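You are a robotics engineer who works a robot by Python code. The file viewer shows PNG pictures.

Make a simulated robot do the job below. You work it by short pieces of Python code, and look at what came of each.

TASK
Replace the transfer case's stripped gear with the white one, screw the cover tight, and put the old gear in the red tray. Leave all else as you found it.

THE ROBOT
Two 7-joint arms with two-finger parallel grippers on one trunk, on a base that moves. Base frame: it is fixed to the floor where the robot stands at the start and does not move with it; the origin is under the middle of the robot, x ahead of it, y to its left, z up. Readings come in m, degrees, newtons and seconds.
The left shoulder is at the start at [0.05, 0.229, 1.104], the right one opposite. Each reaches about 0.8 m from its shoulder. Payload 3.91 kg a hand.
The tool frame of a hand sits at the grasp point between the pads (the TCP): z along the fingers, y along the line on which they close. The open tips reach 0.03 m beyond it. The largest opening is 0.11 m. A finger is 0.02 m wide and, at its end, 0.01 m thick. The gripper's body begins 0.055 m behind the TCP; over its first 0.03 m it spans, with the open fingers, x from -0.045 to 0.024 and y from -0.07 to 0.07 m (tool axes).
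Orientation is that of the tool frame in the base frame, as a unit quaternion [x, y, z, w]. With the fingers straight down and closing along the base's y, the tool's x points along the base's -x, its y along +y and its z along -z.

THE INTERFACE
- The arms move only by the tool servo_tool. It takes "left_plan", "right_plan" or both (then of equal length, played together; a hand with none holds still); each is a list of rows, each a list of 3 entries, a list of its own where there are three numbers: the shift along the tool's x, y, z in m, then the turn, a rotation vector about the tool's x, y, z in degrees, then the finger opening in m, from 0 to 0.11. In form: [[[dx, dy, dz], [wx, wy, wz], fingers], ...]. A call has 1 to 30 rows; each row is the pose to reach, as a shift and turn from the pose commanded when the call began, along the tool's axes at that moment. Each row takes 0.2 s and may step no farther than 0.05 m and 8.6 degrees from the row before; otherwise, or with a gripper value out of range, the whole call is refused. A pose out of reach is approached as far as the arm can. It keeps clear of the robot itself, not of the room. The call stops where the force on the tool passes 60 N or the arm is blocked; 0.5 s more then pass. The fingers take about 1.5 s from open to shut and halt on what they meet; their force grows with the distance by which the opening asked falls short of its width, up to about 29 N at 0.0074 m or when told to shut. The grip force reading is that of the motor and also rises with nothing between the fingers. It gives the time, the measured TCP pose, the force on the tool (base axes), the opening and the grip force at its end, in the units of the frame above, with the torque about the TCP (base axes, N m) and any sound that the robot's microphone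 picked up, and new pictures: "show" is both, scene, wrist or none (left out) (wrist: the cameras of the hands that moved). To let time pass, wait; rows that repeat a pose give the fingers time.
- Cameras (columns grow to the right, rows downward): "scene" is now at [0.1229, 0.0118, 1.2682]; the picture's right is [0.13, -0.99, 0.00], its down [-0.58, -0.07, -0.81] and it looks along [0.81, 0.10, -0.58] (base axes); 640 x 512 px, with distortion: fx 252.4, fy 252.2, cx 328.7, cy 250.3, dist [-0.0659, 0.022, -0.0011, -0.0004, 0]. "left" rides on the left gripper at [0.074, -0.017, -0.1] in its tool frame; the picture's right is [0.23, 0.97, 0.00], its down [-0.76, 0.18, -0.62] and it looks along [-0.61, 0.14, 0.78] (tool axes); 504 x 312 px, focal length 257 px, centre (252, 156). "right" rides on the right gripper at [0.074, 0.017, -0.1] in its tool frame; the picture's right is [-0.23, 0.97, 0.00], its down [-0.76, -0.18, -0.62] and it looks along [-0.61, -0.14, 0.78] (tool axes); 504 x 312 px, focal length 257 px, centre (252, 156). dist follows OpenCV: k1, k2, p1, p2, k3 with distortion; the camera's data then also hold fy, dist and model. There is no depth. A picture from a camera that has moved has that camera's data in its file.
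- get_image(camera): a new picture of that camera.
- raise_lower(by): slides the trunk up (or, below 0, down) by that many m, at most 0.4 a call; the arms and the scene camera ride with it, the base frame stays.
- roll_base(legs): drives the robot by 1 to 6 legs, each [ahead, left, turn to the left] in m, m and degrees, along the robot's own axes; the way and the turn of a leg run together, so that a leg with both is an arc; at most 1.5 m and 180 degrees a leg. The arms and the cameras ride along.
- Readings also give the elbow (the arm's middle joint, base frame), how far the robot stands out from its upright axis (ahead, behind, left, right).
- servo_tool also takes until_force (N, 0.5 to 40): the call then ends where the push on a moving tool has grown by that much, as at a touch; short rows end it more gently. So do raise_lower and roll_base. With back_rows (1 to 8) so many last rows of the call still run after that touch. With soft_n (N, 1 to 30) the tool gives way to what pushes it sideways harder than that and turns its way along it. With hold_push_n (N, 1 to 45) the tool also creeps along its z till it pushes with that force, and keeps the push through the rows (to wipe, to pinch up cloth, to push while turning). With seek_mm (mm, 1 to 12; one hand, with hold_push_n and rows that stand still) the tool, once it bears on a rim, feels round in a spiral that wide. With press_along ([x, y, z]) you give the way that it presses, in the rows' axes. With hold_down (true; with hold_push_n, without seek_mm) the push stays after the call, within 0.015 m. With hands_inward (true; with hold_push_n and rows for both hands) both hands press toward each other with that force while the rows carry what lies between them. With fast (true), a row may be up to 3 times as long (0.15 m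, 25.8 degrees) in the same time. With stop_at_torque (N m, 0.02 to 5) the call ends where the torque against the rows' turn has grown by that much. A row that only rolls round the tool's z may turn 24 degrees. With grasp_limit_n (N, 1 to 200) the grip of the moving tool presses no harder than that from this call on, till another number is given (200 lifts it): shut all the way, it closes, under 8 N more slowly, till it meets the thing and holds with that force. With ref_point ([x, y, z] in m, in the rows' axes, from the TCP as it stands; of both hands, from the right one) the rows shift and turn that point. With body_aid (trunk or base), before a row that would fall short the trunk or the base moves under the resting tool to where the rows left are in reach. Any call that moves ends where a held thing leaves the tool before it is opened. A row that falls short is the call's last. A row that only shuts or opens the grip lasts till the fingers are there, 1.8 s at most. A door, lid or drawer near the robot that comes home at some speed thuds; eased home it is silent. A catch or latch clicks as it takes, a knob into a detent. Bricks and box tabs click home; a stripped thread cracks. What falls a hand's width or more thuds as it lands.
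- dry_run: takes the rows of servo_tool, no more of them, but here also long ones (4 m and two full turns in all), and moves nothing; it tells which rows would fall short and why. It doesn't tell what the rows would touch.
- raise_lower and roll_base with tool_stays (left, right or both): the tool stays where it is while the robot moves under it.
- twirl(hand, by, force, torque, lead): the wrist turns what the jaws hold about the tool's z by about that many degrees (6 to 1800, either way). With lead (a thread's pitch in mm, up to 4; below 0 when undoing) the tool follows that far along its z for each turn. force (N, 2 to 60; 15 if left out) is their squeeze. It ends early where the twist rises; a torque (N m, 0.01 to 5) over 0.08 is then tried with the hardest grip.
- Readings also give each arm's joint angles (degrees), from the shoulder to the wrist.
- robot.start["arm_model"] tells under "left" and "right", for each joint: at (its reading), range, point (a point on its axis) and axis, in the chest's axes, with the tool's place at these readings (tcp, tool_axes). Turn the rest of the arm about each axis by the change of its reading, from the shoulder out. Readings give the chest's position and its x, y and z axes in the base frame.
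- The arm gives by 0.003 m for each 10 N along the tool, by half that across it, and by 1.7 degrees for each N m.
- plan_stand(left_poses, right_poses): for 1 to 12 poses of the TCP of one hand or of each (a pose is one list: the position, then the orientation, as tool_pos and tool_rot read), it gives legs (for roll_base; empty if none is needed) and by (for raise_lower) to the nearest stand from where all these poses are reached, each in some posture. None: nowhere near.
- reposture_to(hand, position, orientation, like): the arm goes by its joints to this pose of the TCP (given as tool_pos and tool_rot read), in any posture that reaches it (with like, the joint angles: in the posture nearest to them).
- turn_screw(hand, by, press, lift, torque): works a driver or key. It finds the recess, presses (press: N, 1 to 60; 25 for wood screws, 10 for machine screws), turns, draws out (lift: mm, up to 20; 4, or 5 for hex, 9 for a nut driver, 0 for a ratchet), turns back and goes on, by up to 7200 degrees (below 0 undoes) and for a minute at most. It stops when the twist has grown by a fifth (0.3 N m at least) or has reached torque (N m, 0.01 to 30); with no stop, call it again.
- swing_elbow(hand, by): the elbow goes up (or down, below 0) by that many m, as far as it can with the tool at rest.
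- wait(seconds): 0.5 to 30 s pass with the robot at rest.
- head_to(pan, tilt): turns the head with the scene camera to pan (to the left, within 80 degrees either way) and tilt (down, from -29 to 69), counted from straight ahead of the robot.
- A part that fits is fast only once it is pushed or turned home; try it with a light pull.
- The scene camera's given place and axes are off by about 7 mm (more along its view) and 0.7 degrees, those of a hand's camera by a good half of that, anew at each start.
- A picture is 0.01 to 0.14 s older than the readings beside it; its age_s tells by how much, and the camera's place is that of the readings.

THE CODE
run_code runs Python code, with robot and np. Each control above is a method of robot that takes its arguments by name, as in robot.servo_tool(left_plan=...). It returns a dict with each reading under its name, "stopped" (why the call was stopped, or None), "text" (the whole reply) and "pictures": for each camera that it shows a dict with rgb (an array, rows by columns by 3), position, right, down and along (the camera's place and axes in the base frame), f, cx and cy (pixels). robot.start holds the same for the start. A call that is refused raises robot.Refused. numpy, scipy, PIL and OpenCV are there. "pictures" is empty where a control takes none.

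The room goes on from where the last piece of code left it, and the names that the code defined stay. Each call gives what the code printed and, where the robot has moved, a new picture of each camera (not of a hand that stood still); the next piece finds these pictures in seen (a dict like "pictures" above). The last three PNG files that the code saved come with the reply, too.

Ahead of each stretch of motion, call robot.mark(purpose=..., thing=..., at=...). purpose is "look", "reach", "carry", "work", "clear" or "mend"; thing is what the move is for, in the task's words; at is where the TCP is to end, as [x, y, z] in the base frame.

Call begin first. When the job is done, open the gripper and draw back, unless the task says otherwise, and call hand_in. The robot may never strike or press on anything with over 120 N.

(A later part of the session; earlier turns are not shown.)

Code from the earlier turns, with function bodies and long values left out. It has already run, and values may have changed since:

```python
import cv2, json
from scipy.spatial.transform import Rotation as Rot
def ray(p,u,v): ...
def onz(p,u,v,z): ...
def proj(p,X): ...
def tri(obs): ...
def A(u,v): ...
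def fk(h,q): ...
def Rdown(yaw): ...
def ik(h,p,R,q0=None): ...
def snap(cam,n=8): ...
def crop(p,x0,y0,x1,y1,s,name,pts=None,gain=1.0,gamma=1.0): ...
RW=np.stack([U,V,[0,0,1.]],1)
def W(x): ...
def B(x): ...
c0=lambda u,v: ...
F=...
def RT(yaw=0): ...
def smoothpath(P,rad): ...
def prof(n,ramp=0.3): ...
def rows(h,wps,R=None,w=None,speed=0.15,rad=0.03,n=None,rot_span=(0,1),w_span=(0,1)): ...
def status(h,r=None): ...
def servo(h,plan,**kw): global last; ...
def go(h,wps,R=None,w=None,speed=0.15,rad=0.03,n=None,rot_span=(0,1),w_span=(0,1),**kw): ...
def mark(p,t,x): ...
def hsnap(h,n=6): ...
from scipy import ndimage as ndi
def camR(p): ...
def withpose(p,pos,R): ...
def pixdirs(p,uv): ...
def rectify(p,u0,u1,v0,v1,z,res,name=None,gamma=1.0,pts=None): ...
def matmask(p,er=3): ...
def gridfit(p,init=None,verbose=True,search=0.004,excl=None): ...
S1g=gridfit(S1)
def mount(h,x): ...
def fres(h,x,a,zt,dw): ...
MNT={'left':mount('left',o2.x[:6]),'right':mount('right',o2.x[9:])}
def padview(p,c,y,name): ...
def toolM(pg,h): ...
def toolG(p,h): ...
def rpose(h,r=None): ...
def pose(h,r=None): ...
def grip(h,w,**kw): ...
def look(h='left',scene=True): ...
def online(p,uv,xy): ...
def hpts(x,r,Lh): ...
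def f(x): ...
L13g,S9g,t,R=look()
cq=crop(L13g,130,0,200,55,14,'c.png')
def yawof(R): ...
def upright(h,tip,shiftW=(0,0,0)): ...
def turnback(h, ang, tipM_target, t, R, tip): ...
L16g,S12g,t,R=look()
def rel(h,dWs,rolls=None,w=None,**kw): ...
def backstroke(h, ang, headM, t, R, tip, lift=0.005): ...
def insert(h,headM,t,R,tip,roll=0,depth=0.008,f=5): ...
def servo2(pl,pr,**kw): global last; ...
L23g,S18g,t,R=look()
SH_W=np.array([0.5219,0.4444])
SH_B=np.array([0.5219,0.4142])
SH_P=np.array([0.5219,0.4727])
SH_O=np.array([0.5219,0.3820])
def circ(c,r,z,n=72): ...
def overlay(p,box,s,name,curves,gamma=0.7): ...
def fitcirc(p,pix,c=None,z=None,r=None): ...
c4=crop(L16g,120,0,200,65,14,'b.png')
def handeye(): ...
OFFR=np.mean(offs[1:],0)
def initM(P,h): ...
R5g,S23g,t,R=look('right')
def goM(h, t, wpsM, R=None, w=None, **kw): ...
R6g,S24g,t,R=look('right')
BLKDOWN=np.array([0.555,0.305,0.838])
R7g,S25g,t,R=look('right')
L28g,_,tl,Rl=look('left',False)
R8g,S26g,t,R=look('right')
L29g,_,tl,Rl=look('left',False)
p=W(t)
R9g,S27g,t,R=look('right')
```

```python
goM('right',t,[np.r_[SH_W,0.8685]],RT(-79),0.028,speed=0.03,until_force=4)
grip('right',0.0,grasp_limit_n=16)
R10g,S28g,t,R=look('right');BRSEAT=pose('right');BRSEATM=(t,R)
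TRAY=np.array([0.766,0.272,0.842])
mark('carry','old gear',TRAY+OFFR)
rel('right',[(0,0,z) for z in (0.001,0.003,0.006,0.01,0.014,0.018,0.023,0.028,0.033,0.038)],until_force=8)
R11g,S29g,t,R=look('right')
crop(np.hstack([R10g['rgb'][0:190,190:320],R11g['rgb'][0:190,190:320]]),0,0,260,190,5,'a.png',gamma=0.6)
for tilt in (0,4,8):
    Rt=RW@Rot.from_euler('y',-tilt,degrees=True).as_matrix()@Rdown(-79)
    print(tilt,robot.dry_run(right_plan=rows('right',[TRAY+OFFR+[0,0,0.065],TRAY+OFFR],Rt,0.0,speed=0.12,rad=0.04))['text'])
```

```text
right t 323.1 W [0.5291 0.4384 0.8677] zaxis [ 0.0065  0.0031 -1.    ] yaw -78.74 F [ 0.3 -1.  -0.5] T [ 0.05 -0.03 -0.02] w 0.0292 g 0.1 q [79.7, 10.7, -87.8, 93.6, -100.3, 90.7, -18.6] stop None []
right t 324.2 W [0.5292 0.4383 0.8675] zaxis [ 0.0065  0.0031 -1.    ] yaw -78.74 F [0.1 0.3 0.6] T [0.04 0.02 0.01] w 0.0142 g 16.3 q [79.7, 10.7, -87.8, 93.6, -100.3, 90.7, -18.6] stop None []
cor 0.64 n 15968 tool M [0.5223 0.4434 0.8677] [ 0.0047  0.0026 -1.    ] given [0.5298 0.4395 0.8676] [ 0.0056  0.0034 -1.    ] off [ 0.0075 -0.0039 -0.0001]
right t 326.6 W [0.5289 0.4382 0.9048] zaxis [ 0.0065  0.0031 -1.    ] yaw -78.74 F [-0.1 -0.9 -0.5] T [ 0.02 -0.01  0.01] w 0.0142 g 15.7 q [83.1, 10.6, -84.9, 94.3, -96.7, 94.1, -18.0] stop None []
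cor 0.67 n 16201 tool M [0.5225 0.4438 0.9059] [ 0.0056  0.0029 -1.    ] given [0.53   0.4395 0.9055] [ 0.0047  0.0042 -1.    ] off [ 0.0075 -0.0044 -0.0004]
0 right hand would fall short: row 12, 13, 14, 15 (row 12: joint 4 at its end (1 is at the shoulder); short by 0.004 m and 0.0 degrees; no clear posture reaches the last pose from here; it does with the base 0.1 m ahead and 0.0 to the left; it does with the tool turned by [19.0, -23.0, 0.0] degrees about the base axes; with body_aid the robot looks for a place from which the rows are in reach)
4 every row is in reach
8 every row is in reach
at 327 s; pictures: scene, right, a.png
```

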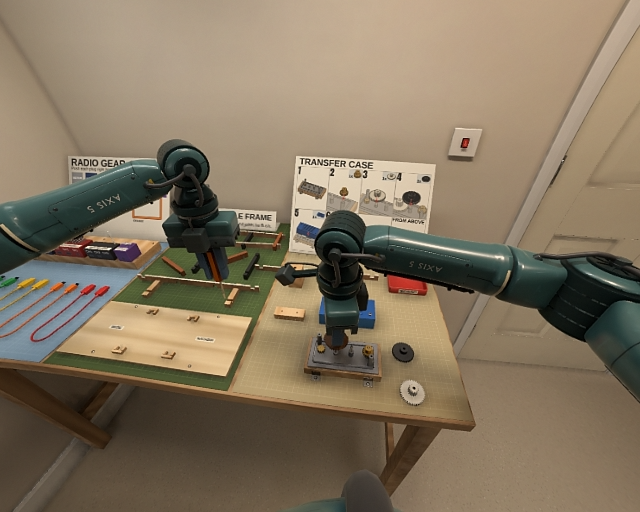

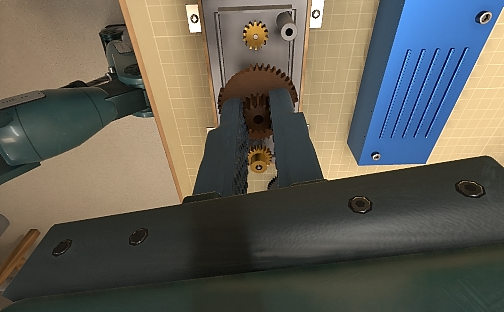

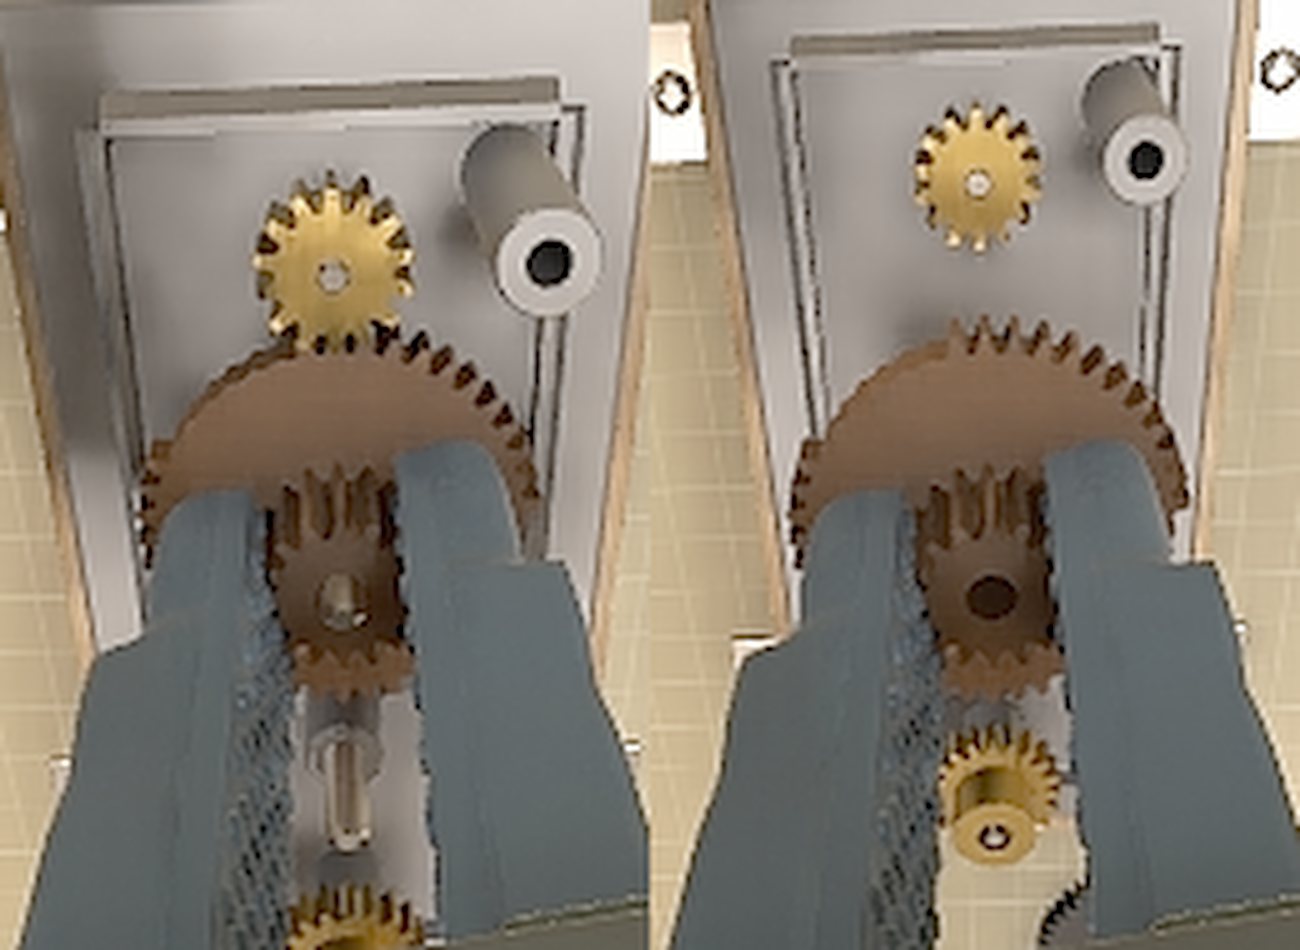

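```python
TRAY=np.array([0.762,0.272,0.843])
Rt=RW@Rot.from_euler('y',-6,degrees=True).as_matrix()@Rdown(-79)
go('right',[TRAY+OFFR+[0,0,0.062],TRAY+OFFR+[0,0,0.007]],Rt,0.0,speed=0.13,rad=0.035)
rel('right',[(0,0,-z) for z in np.arange(0.002,0.0141,0.002)],until_force=2.5)
R12g,S30g,t,R=look('right')
L30g,_,tl,Rl=look('left',False);c1=crop(L30g,345,115,485,215,9,'b.png',gamma=0.6);crop(R12g,130,0,400,210,4,'a.png',gamma=0.7)
```

```text
right t 329.8 W [0.7683 0.2663 0.8475] zaxis [ 0.1014  0.002  -0.9948] yaw -79.02 F [ 0.4  0.2 -0.3] T [ 0.02 -0.01  0.01] w 0.0142 g 15.4 q [81.5, 9.2, -85.6, 35.6, -100.0, 79.8, -74.1] stop None []
right t 331.2 W [0.7694 0.2659 0.8435] zaxis [ 0.1014  0.002  -0.9948] yaw -79.02 F [0.1 0.  0.7] T [0.03 0.02 0.03] w 0.0142 g 16.3 q [81.1, 8.7, -85.7, 34.6, -100.0, 79.3, -74.7] stop stopped in row 5 (right hand): the force on the tool changed by as much as was asked; the commanded pose now lies on the row's line, as far along as the tool got []
cor 0.82 n 36392 tool M [0.7618 0.2713 0.8437] [ 0.1007  0.001  -0.9949] given [0.7702 0.2666 0.8432] [ 0.0998 -0.     -0.995 ] off [ 0.0084 -0.0047 -0.0005]
cor 0.48 n 21007 tool M [0.5782 0.6838 0.9799] [-0.0002  0.0045 -1.    ] given [0.5854 0.6798 0.9799] [-0.0035  0.0025 -1.    ] off [ 0.0072 -0.004  -0.    ]
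at 331 s; pictures: scene, right, b.png, a.png
```

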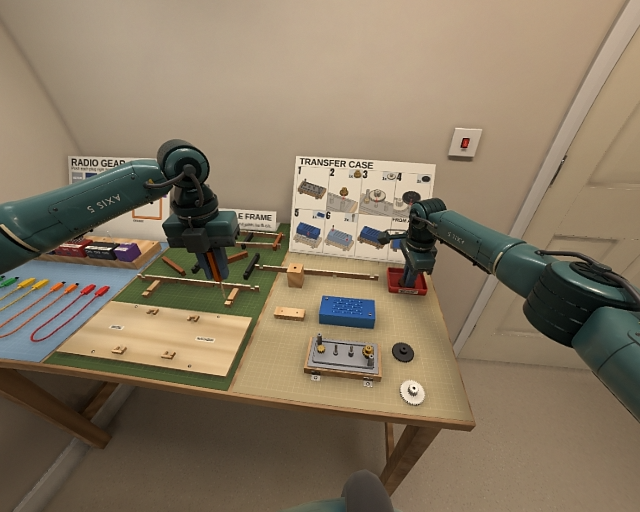

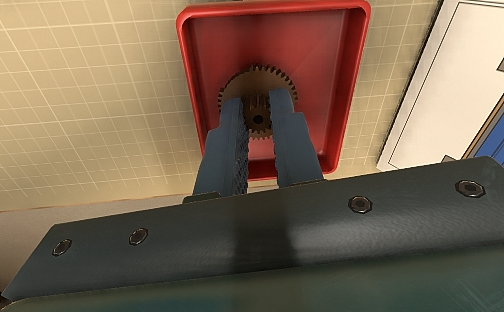

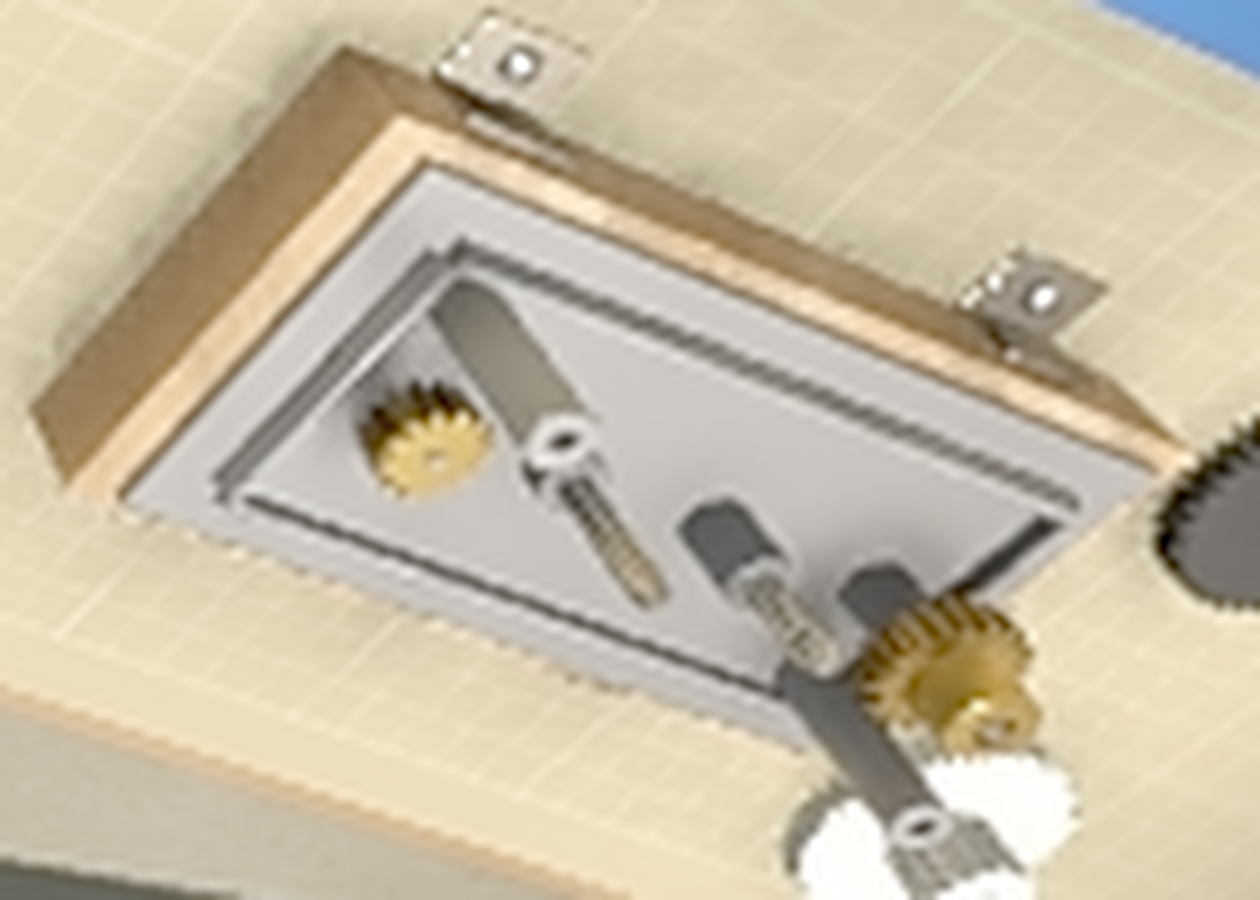

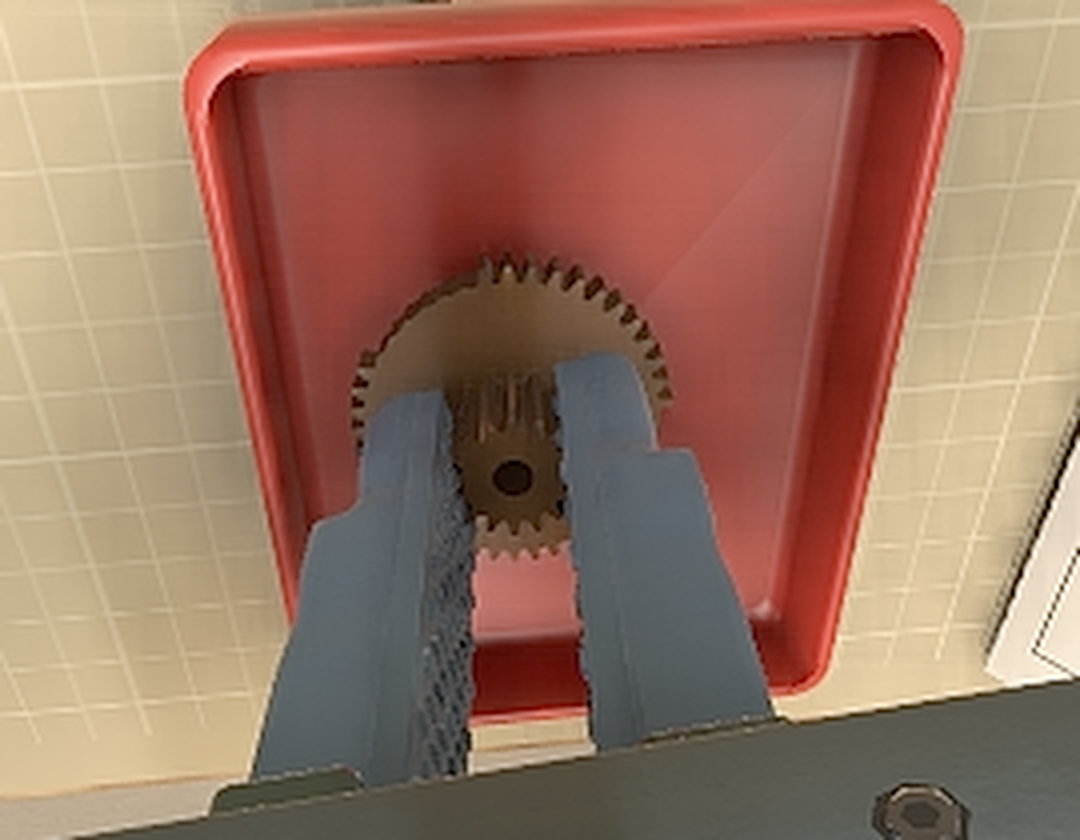

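```python
c5=crop(R8g,90,100,180,180,12,'a.png')
def ring(p,c,r,z,n=720,ch=None):
    uv=proj(p,circ(c,r,z,n)).astype(np.float32);im=p['rgb'].astype(np.float32)
    v=cv2.remap(im,uv[None,:,0],uv[None,:,1],cv2.INTER_CUBIC)[0];return v
def teeth(p,c,rs,z,Ns,fn,arc=(0,360)):
    a=np.arange(720)/2;v=np.mean([fn(ring(p,c,r,z)) for r in rs],0);m=((a-arc[0])%360)<=(arc[1]-arc[0])
    v=v-ndi.gaussian_filter1d(v,360/np.mean(Ns),mode='wrap');out=[]
    for N in Ns:
        F_=np.sum(v[m]*np.exp(1j*np.radians(N*a[m])))/m.sum();out.append((N,round(abs(F_),1),round(np.degrees(np.angle(F_))/N,2)))
    return out  # tooth centre angle, from +u toward +v
WG,e=tri([(L16g,*c4(492,445)),(L13g,*cq(434,330)),(R8g,125.3,157.8),(S1g,*F['gearhole'][1])]);WG=W(WG);print(WG,e)
rectify(R8g,WG[0]-0.03,WG[0]+0.03,WG[1]-0.03,WG[1]+0.03,0.820,0.00007,'b.png',pts=[WG])
print('white big',teeth(L16g,WG,[0.0208,0.0213],0.806,range(40,47),lambda v:v[:,2]))
print('white big',teeth(R8g,WG,[0.0208,0.0213],0.806,range(40,47),lambda v:v[:,2]))
print('white small',teeth(R8g,WG,[0.0075,0.008],0.820,range(14,19),lambda v:v[:,2]))
print('white small',teeth(L16g,WG,[0.0075,0.008],0.820,range(14,19),lambda v:v[:,2]))
PP,e=tri([(R10g,190+(333+.5)/5-.5,(278+.5)/5-.5),(R11g,190+(978-650+.5)/5-.5,(184+.5)/5-.5),(L30g,*c1(437,460))]);PP=W(PP);print(PP,e)
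print('pinion',teeth(R11g,PP,[0.0066,0.0072],0.8365,range(11,17),lambda v:v[:,0]-v[:,2]))
rectify(R11g,PP[0]-0.015,PP[0]+0.015,PP[1]-0.015,PP[1]+0.015,0.8365,0.00004,'c.png',pts=[PP])
```

```text
[0.4708 0.2971 0.82  ] [0.0002, 0.0001, 0.0001, 0.0002]
white big [(40, np.float64(0.6), np.float64(0.58)), (41, np.float64(0.7), np.float64(-2.32)), (42, np.float64(1.0), np.float64(3.34)), (43, np.float64(2.4), np.float64(-3.97)), (44, np.float64(21.3), np.float64(-2.31)), (45, np.float64(2.7), np.float64(1.22)), (46, np.float64(2.2), np.float64(-0.98))]
white big [(40, np.float64(0.5), np.float64(-2.66)), (41, np.float64(0.5), np.float64(-2.03)), (42, np.float64(4.3), np.float64(-1.78)), (43, np.float64(17.0), np.float64(-2.86)), (44, np.float64(25.4), np.float64(-2.35)), (45, np.float64(5.1), np.float64(-2.01)), (46, np.float64(4.1), np.float64(3.07))]
white small [(14, np.float64(5.2), np.float64(9.97)), (15, np.float64(22.0), np.float64(4.45)), (16, np.float64(36.9), np.float64(5.85)), (17, np.float64(2.8), np.float64(-10.18)), (18, np.float64(2.6), np.float64(-5.71))]
white small [(14, np.float64(6.1), np.float64(1.31)), (15, np.float64(12.4), np.float64(-0.73)), (16, np.float64(28.1), np.float64(6.11)), (17, np.float64(8.6), np.float64(-7.81)), (18, np.float64(1.3), np.float64(5.55))]
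[0.5217 0.4732 0.8376] [0.0001, 0.0001, 0.0001]
pinion [(11, np.float64(1.1), np.float64(8.42)), (12, np.float64(1.1), np.float64(1.04)), (13, np.float64(3.8), np.float64(5.77)), (14, np.float64(14.8), np.float64(12.81)), (15, np.float64(1.7), np.float64(-5.26)), (16, np.float64(0.1), np.float64(-1.87))]
at 331 s; pictures: a.png, b.png, c.png
```

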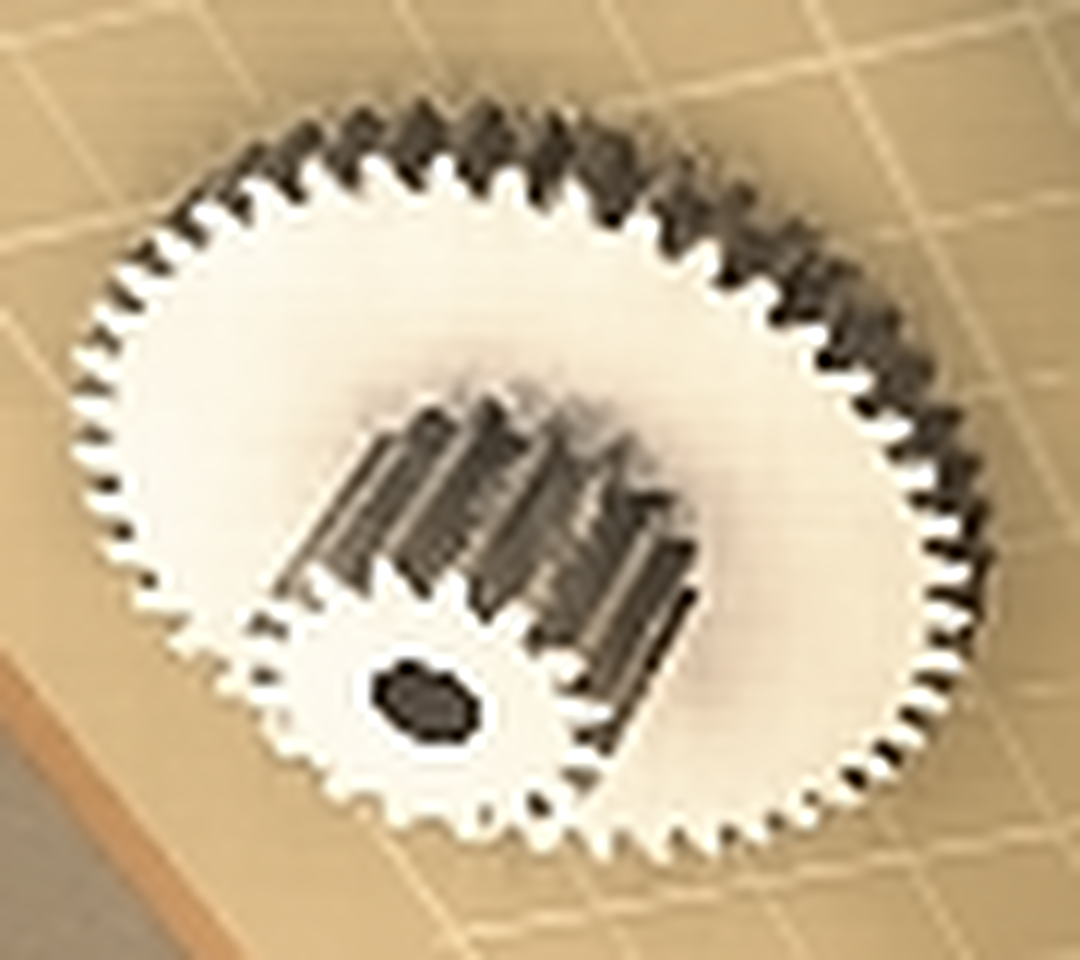

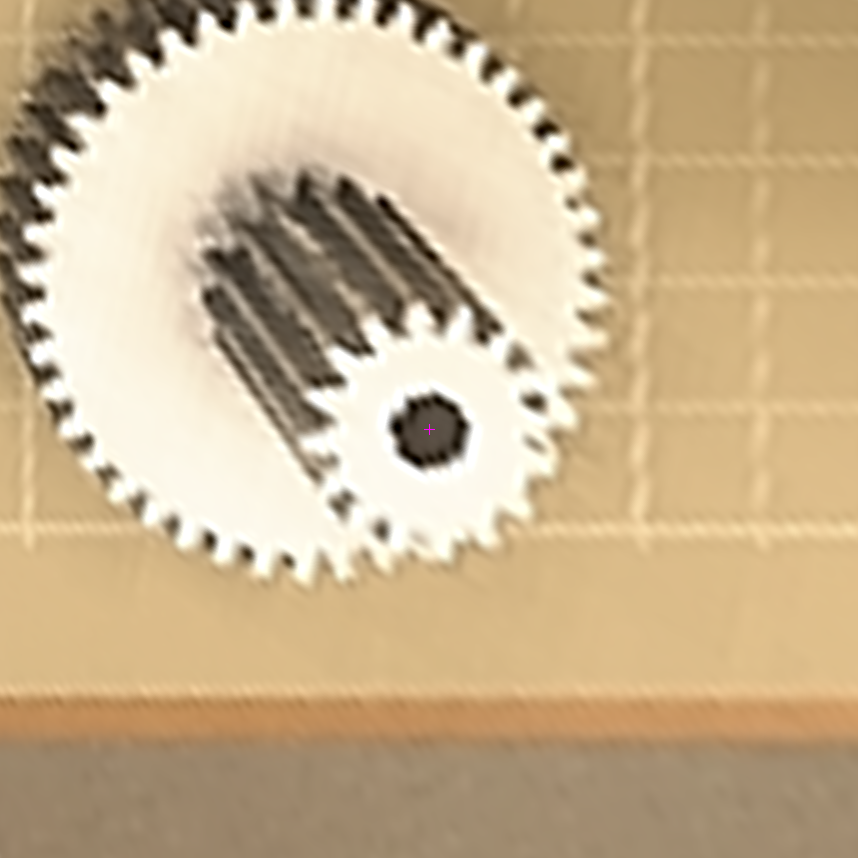

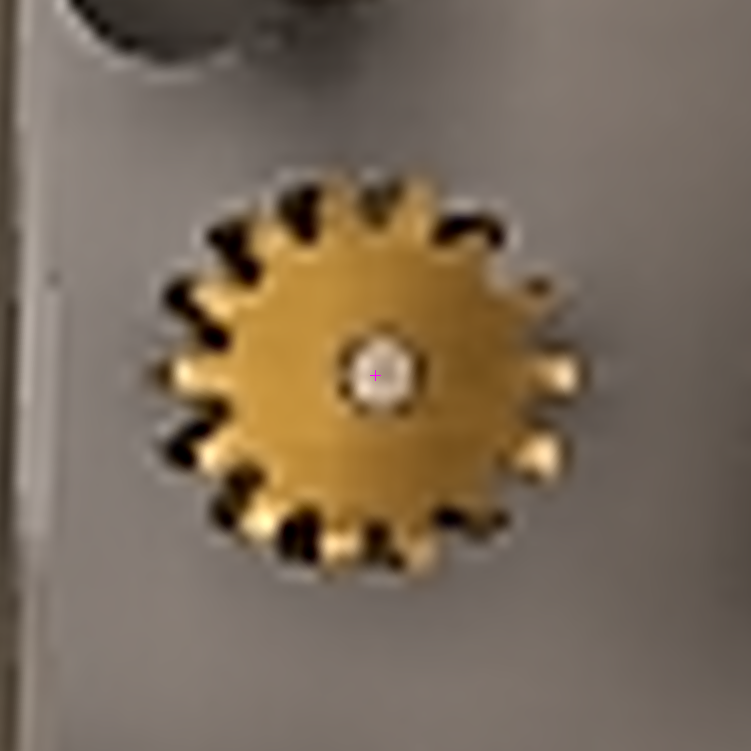

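```python
print('brass',teeth(R5g,SH_O,[0.0097,0.0103],0.8445,range(18,23),lambda v:v[:,0]-v[:,2],arc=(-20,200)),teeth(R11g,SH_O,[0.0097,0.0103],0.8445,[20],lambda v:v[:,0]-v[:,2],arc=(-20,200)))
print('black',teeth(R5g,SH_B,[0.0213,0.0218],0.8445,range(42,47),lambda v:v[:,2],arc=(20,60)),teeth(R6g,SH_B,[0.0213,0.0218],0.8445,[44],lambda v:v[:,2],arc=(20,60)))
print('brown small',teeth(R6g,SH_W,[0.0075,0.008],0.850,[16],lambda v:v[:,0]))
p=W(t)
mark('clear','old gear',p+OFFR+[0,0,0.05])
grip('right',0.026)
mark('reach','white gear',np.r_[WG[:2],0.838]+OFFR)
goM('right',t,[p+[-0.002,0,0.06],np.r_[WG[:2],0.895],np.r_[WG[:2],0.862]],RT(-117.9),0.032,speed=0.14,rad=0.03,rot_span=(0.1,0.9),w_span=(0.2,0.6))
R13g,S31g,t,R=look('right')
rectify(R13g,WG[0]-0.03,WG[0]+0.03,WG[1]-0.03,WG[1]+0.03,0.820,0.00007,'a.png',pts=[WG,W(t)]);crop(S31g,380,258,436,302,14,'b.png')
```

```text
brass [(18, np.float64(4.4), np.float64(-1.21)), (19, np.float64(0.8), np.float64(-4.34)), (20, np.float64(12.9), np.float64(-0.04)), (21, np.float64(15.3), np.float64(4.53)), (22, np.float64(6.0), np.float64(-7.35))] [(20, np.float64(2.7), np.float64(1.63))]
black [(42, np.float64(13.7), np.float64(-1.56)), (43, np.float64(14.7), np.float64(-0.59)), (44, np.float64(15.2), np.float64(0.33)), (45, np.float64(15.0), np.float64(1.21)), (46, np.float64(14.3), np.float64(2.04))] [(44, np.float64(15.0), np.float64(-0.07))]
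brown small [(16, np.float64(14.2), np.float64(-0.1))]
right t 331.7 W [0.7695 0.2658 0.8434] zaxis [ 0.1014  0.002  -0.9948] yaw -79.02 F [-0.3  0.6  0.1] T [-0.05 -0.01 -0.01] w 0.0261 g 0.0 q [81.1, 8.7, -85.7, 34.6, -100.0, 79.3, -74.7] stop None []
right t 334.9 W [0.4783 0.2915 0.8608] zaxis [-0.0003 -0.0028 -1.    ] yaw -117.98 F [-0.5 -0.5 -0.6] T [-0.02 -0.02  0.01] w 0.0307 g 0.1 q [75.6, 39.3, -86.2, 120.9, -102.2, 91.3, 19.1] stop None []
cor 0.77 n 27703 tool M [0.4703 0.2972 0.8611] [ 0.0004 -0.0029 -1.    ] given [0.4784 0.2925 0.8598] [-0.0003 -0.0032 -1.    ] off [ 0.0081 -0.0047 -0.0013]
at 335 s; pictures: scene, right, a.png, b.png
```

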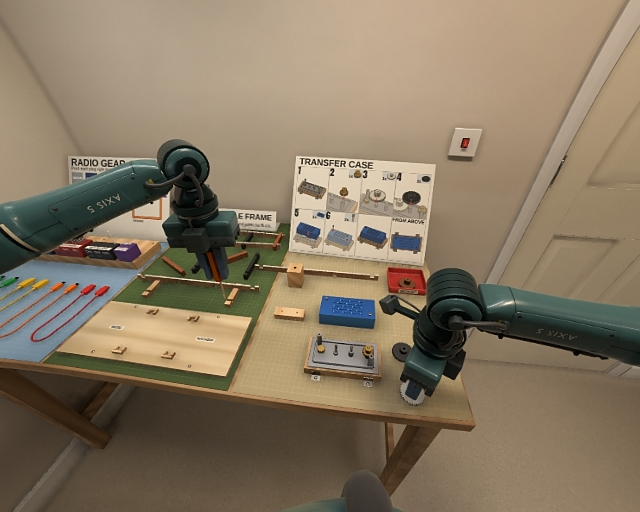

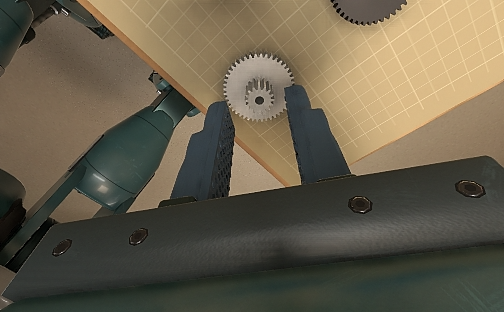

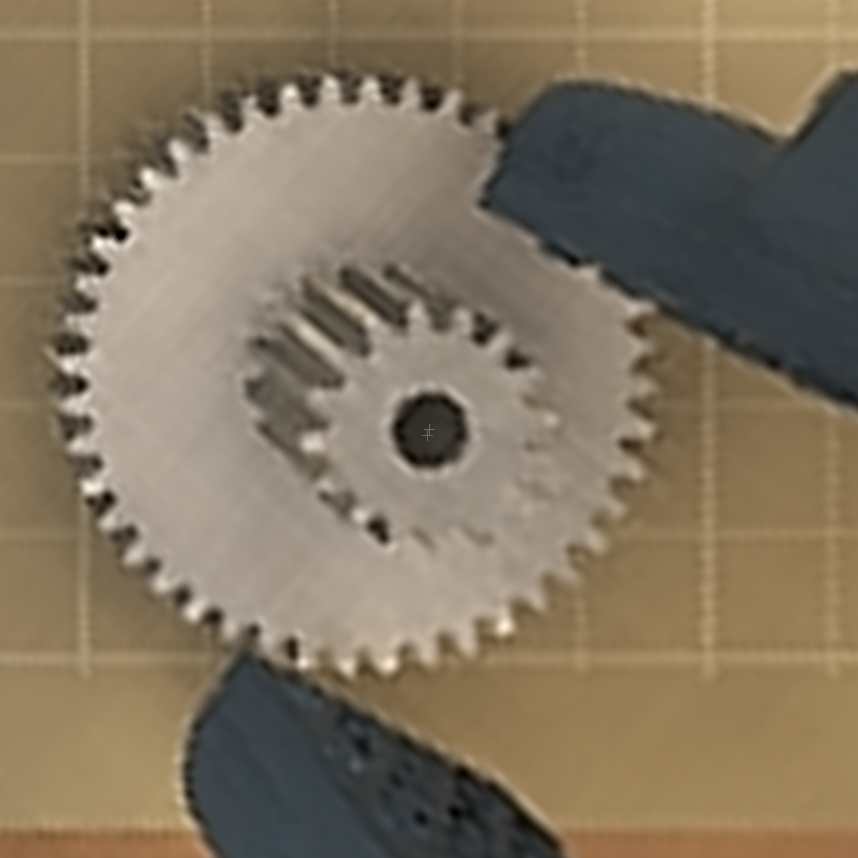

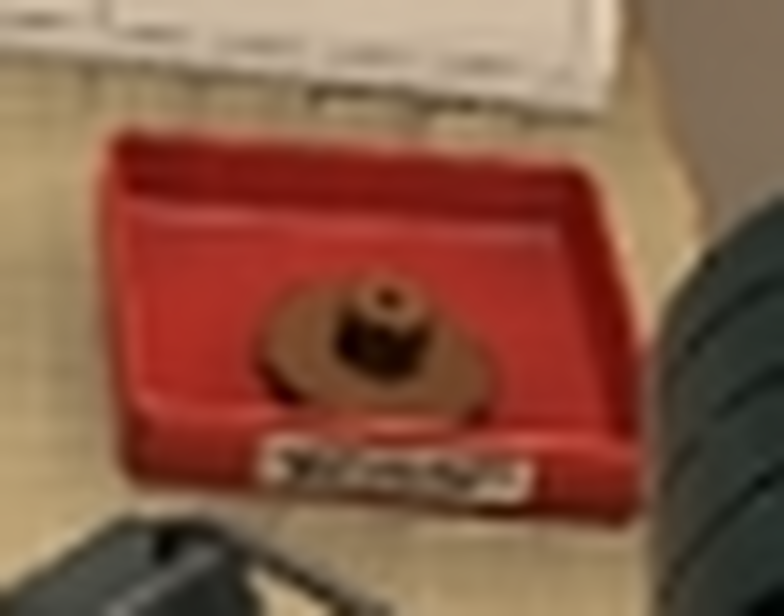

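```python
goM('right',t,[np.r_[WG[:2],0.8385]],RT(-117.9),0.026,speed=0.03,until_force=4)
grip('right',0.0,grasp_limit_n=16)
R14g,S32g,t,R=look('right');WGT=R.T@(B(np.r_[WG[:2],0.80])-t);WGAX=R.T@np.array([0,0,-1.]);print('gear foot in tool',WGT,WGAX)
c6=crop(R14g,215,55,305,145,10,'a.png',pts=proj(R14g,[B(WG)]))
```

```text
right t 336.3 W [0.4783 0.294  0.8389] zaxis [-0.0031 -0.0025 -1.    ] yaw -117.98 F [-0.2  0.4 -0.3] T [0.04 0.01 0.03] w 0.0268 g 0.0 q [73.4, 39.1, -87.8, 119.6, -105.2, 89.4, 18.4] stop None []
right t 337.2 W [0.4781 0.2941 0.8388] zaxis [ 0.0013 -0.0015 -1.    ] yaw -117.98 F [-0.2  0.  -0.2] T [0.01 0.01 0.  ] w 0.0144 g 14.1 q [73.4, 39.1, -87.9, 119.8, -105.5, 89.3, 18.6] stop None []
cor 0.79 n 34155 tool M [0.4709 0.2976 0.8392] [ 0.0014 -0.0045 -1.    ] given [0.4788 0.2943 0.8382] [ 0.001  -0.0028 -1.    ] off [ 0.0078 -0.0032 -0.001 ]
gear foot in tool [-0.0003 -0.      0.0392] [ 0.0033 -0.0034  1.    ]
at 337 s; pictures: scene, right, a.png
```

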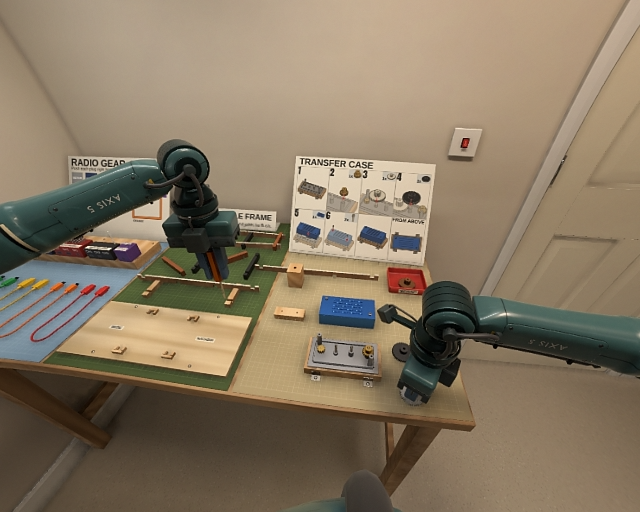

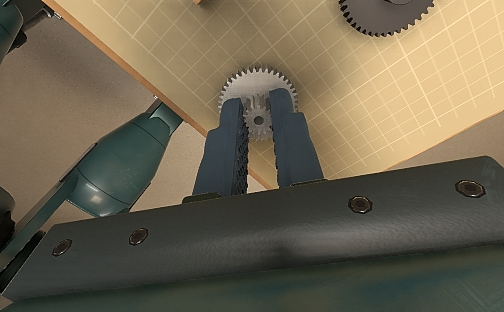

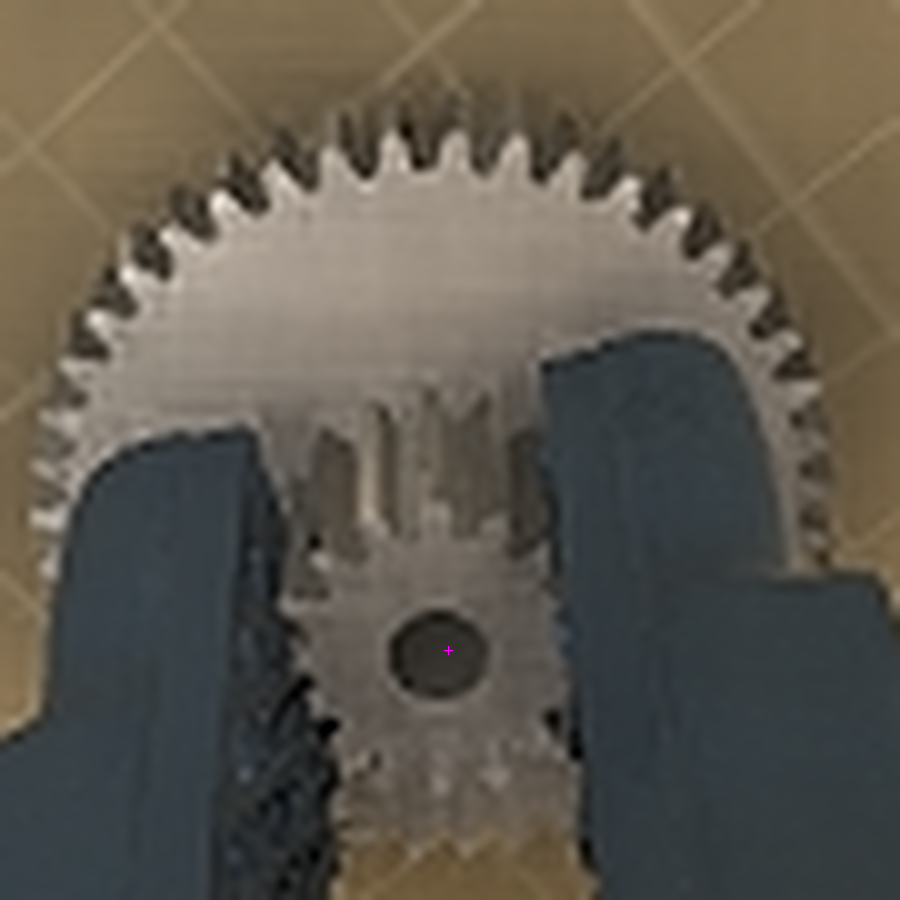

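```python
hT=onz(MNT['right'],*c6(438,655),0.0192);WGT=hT+np.array([0.0033,0,1])*0.02;print(WGT)
bT=onz(MNT['right'],190+(990-650+.5)/5-.5,(597+.5)/5-.5,0.0177);print('brown hole when seated',W(BRSEATM[0]+BRSEATM[1]@bT))
Rt=RT(-78.8);tg=np.r_[SH_W,0.859]-W(Rt@WGT);p=W(t)
mark('carry','white gear',tg+OFFR-[0,0,0.029])
goM('right',t,[(p[0],p[1],0.918),(tg[0],tg[1],0.918),tg],Rt,0.0,speed=0.1,rad=0.03,rot_span=(0.1,0.85))
R15g,S33g,t,R=look('right');print('gear foot',W(t+R@WGT),'yaw',yawof(R))
overlay(R15g,(200,0,320,180),6,'a.png',[circ(PP,0.0013,0.8376,12),circ((0.5399,0.4792),0.002,0.8558,16),circ(SH_O,0.0025,0.854,16)])
L31g,_,tl,Rl=look('left',False);c1=crop(L31g,345,115,485,235,8,'b.png',gamma=0.6)
```

```text
[-0.0005 -0.0005  0.0392]
brown hole when seated [0.5216 0.4443 0.85  ]
right t 340.1 W [0.5306 0.4404 0.8979] zaxis [ 0.001   0.0017 -1.    ] yaw -79.06 F [0.8 0.2 0.1] T [0.02 0.02 0.03] w 0.0144 g 14.6 q [83.0, 10.6, -86.0, 93.8, -96.7, 93.0, -18.1] stop None []
cor 0.67 n 15877 tool M [0.5232 0.4441 0.8983] [ 0.0015  0.0026 -1.    ] given [0.5312 0.4402 0.8975] [ 0.0006  0.0024 -1.    ] off [ 0.0081 -0.0039 -0.0009]
gear foot [0.5228 0.4436 0.8591] yaw -79.1157452293412
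cor 0.47 n 20442 tool M [0.5784 0.6836 0.98  ] [-0.0006  0.0047 -1.    ] given [0.5855 0.6797 0.9799] [-0.0034  0.0025 -1.    ] off [ 0.0072 -0.0039 -0.    ]
at 340 s; pictures: scene, right, a.png, b.png
```

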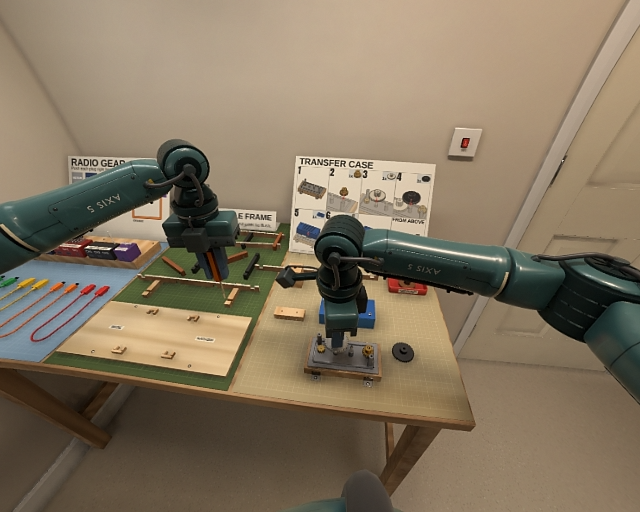

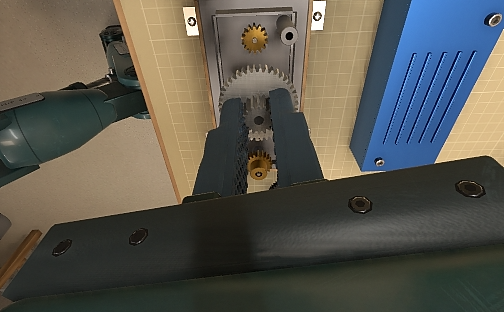

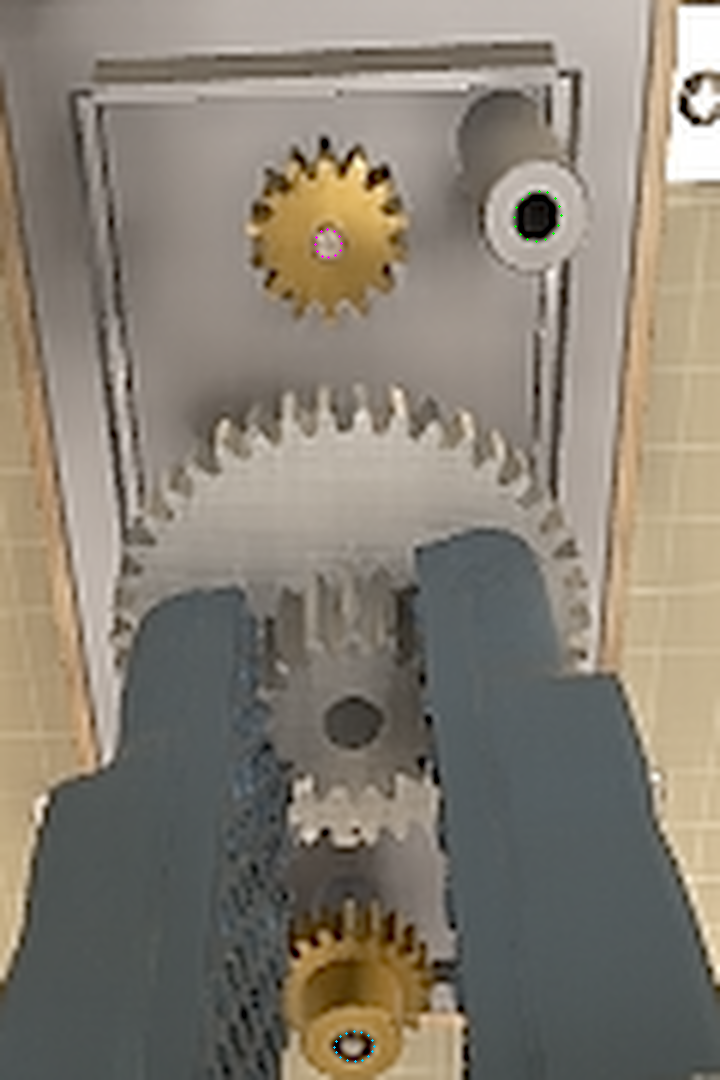

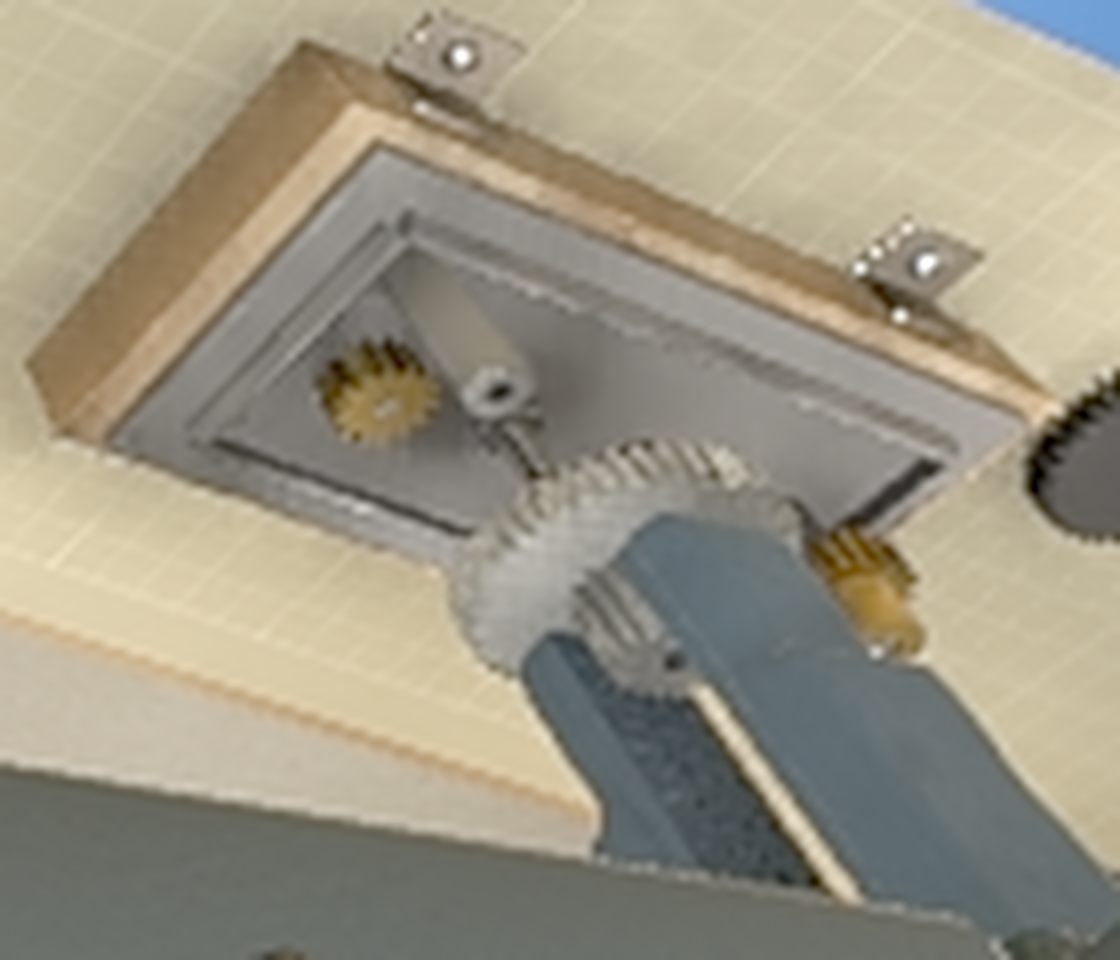

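```python
e=np.array([0.5217,0.4443])-W(t+R@WGT)[:2]
rel('right',[(e[0],e[1],-z) for z in [0.002,0.004,0.006,0.008,0.010,0.013,0.016,0.019,0.021,0.023,0.025,0.027,0.029,0.031,0.033]],[-0.3]*15,until_force=6)
R16g,S34g,t,R=look('right');print('gear foot',W(t+R@WGT),'yaw',yawof(R))
overlay(R16g,(200,0,320,180),6,'a.png',[circ(SH_W,0.023,0.836),circ(SH_W,0.0025,0.850,16)])
L32g,_,tl,Rl=look('left',False);c1=crop(L32g,345,115,485,235,8,'b.png',gamma=0.6)
```

```text
right t 343.8 W [0.5286 0.4403 0.8688] zaxis [-0.0017  0.001  -1.    ] yaw -78.65 F [ 0.5 -0.4  0.4] T [-0.04 -0.01  0.01] w 0.0144 g 14.8 q [80.4, 10.4, -88.3, 93.2, -99.4, 90.4, -18.8] stop stopped in row 15 (right hand): the force on the tool changed by as much as was asked; the commanded pose now lies on the row's line, as far along as the tool got []
cor 0.63 n 16034 tool M [0.5221 0.4451 0.869 ] [ 0.0009  0.0012 -1.    ] given [0.5298 0.4413 0.8685] [ 0.      0.0018 -1.    ] off [ 0.0077 -0.0038 -0.0006]
gear foot [0.5217 0.4445 0.8298] yaw -78.59831582516888
cor 0.48 n 19697 tool M [0.5784 0.6838 0.98  ] [-0.001   0.0049 -1.    ] given [0.5854 0.6798 0.9799] [-0.0036  0.0026 -1.    ] off [ 0.007  -0.0039 -0.0001]
at 344 s; pictures: scene, right, a.png, b.png
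```

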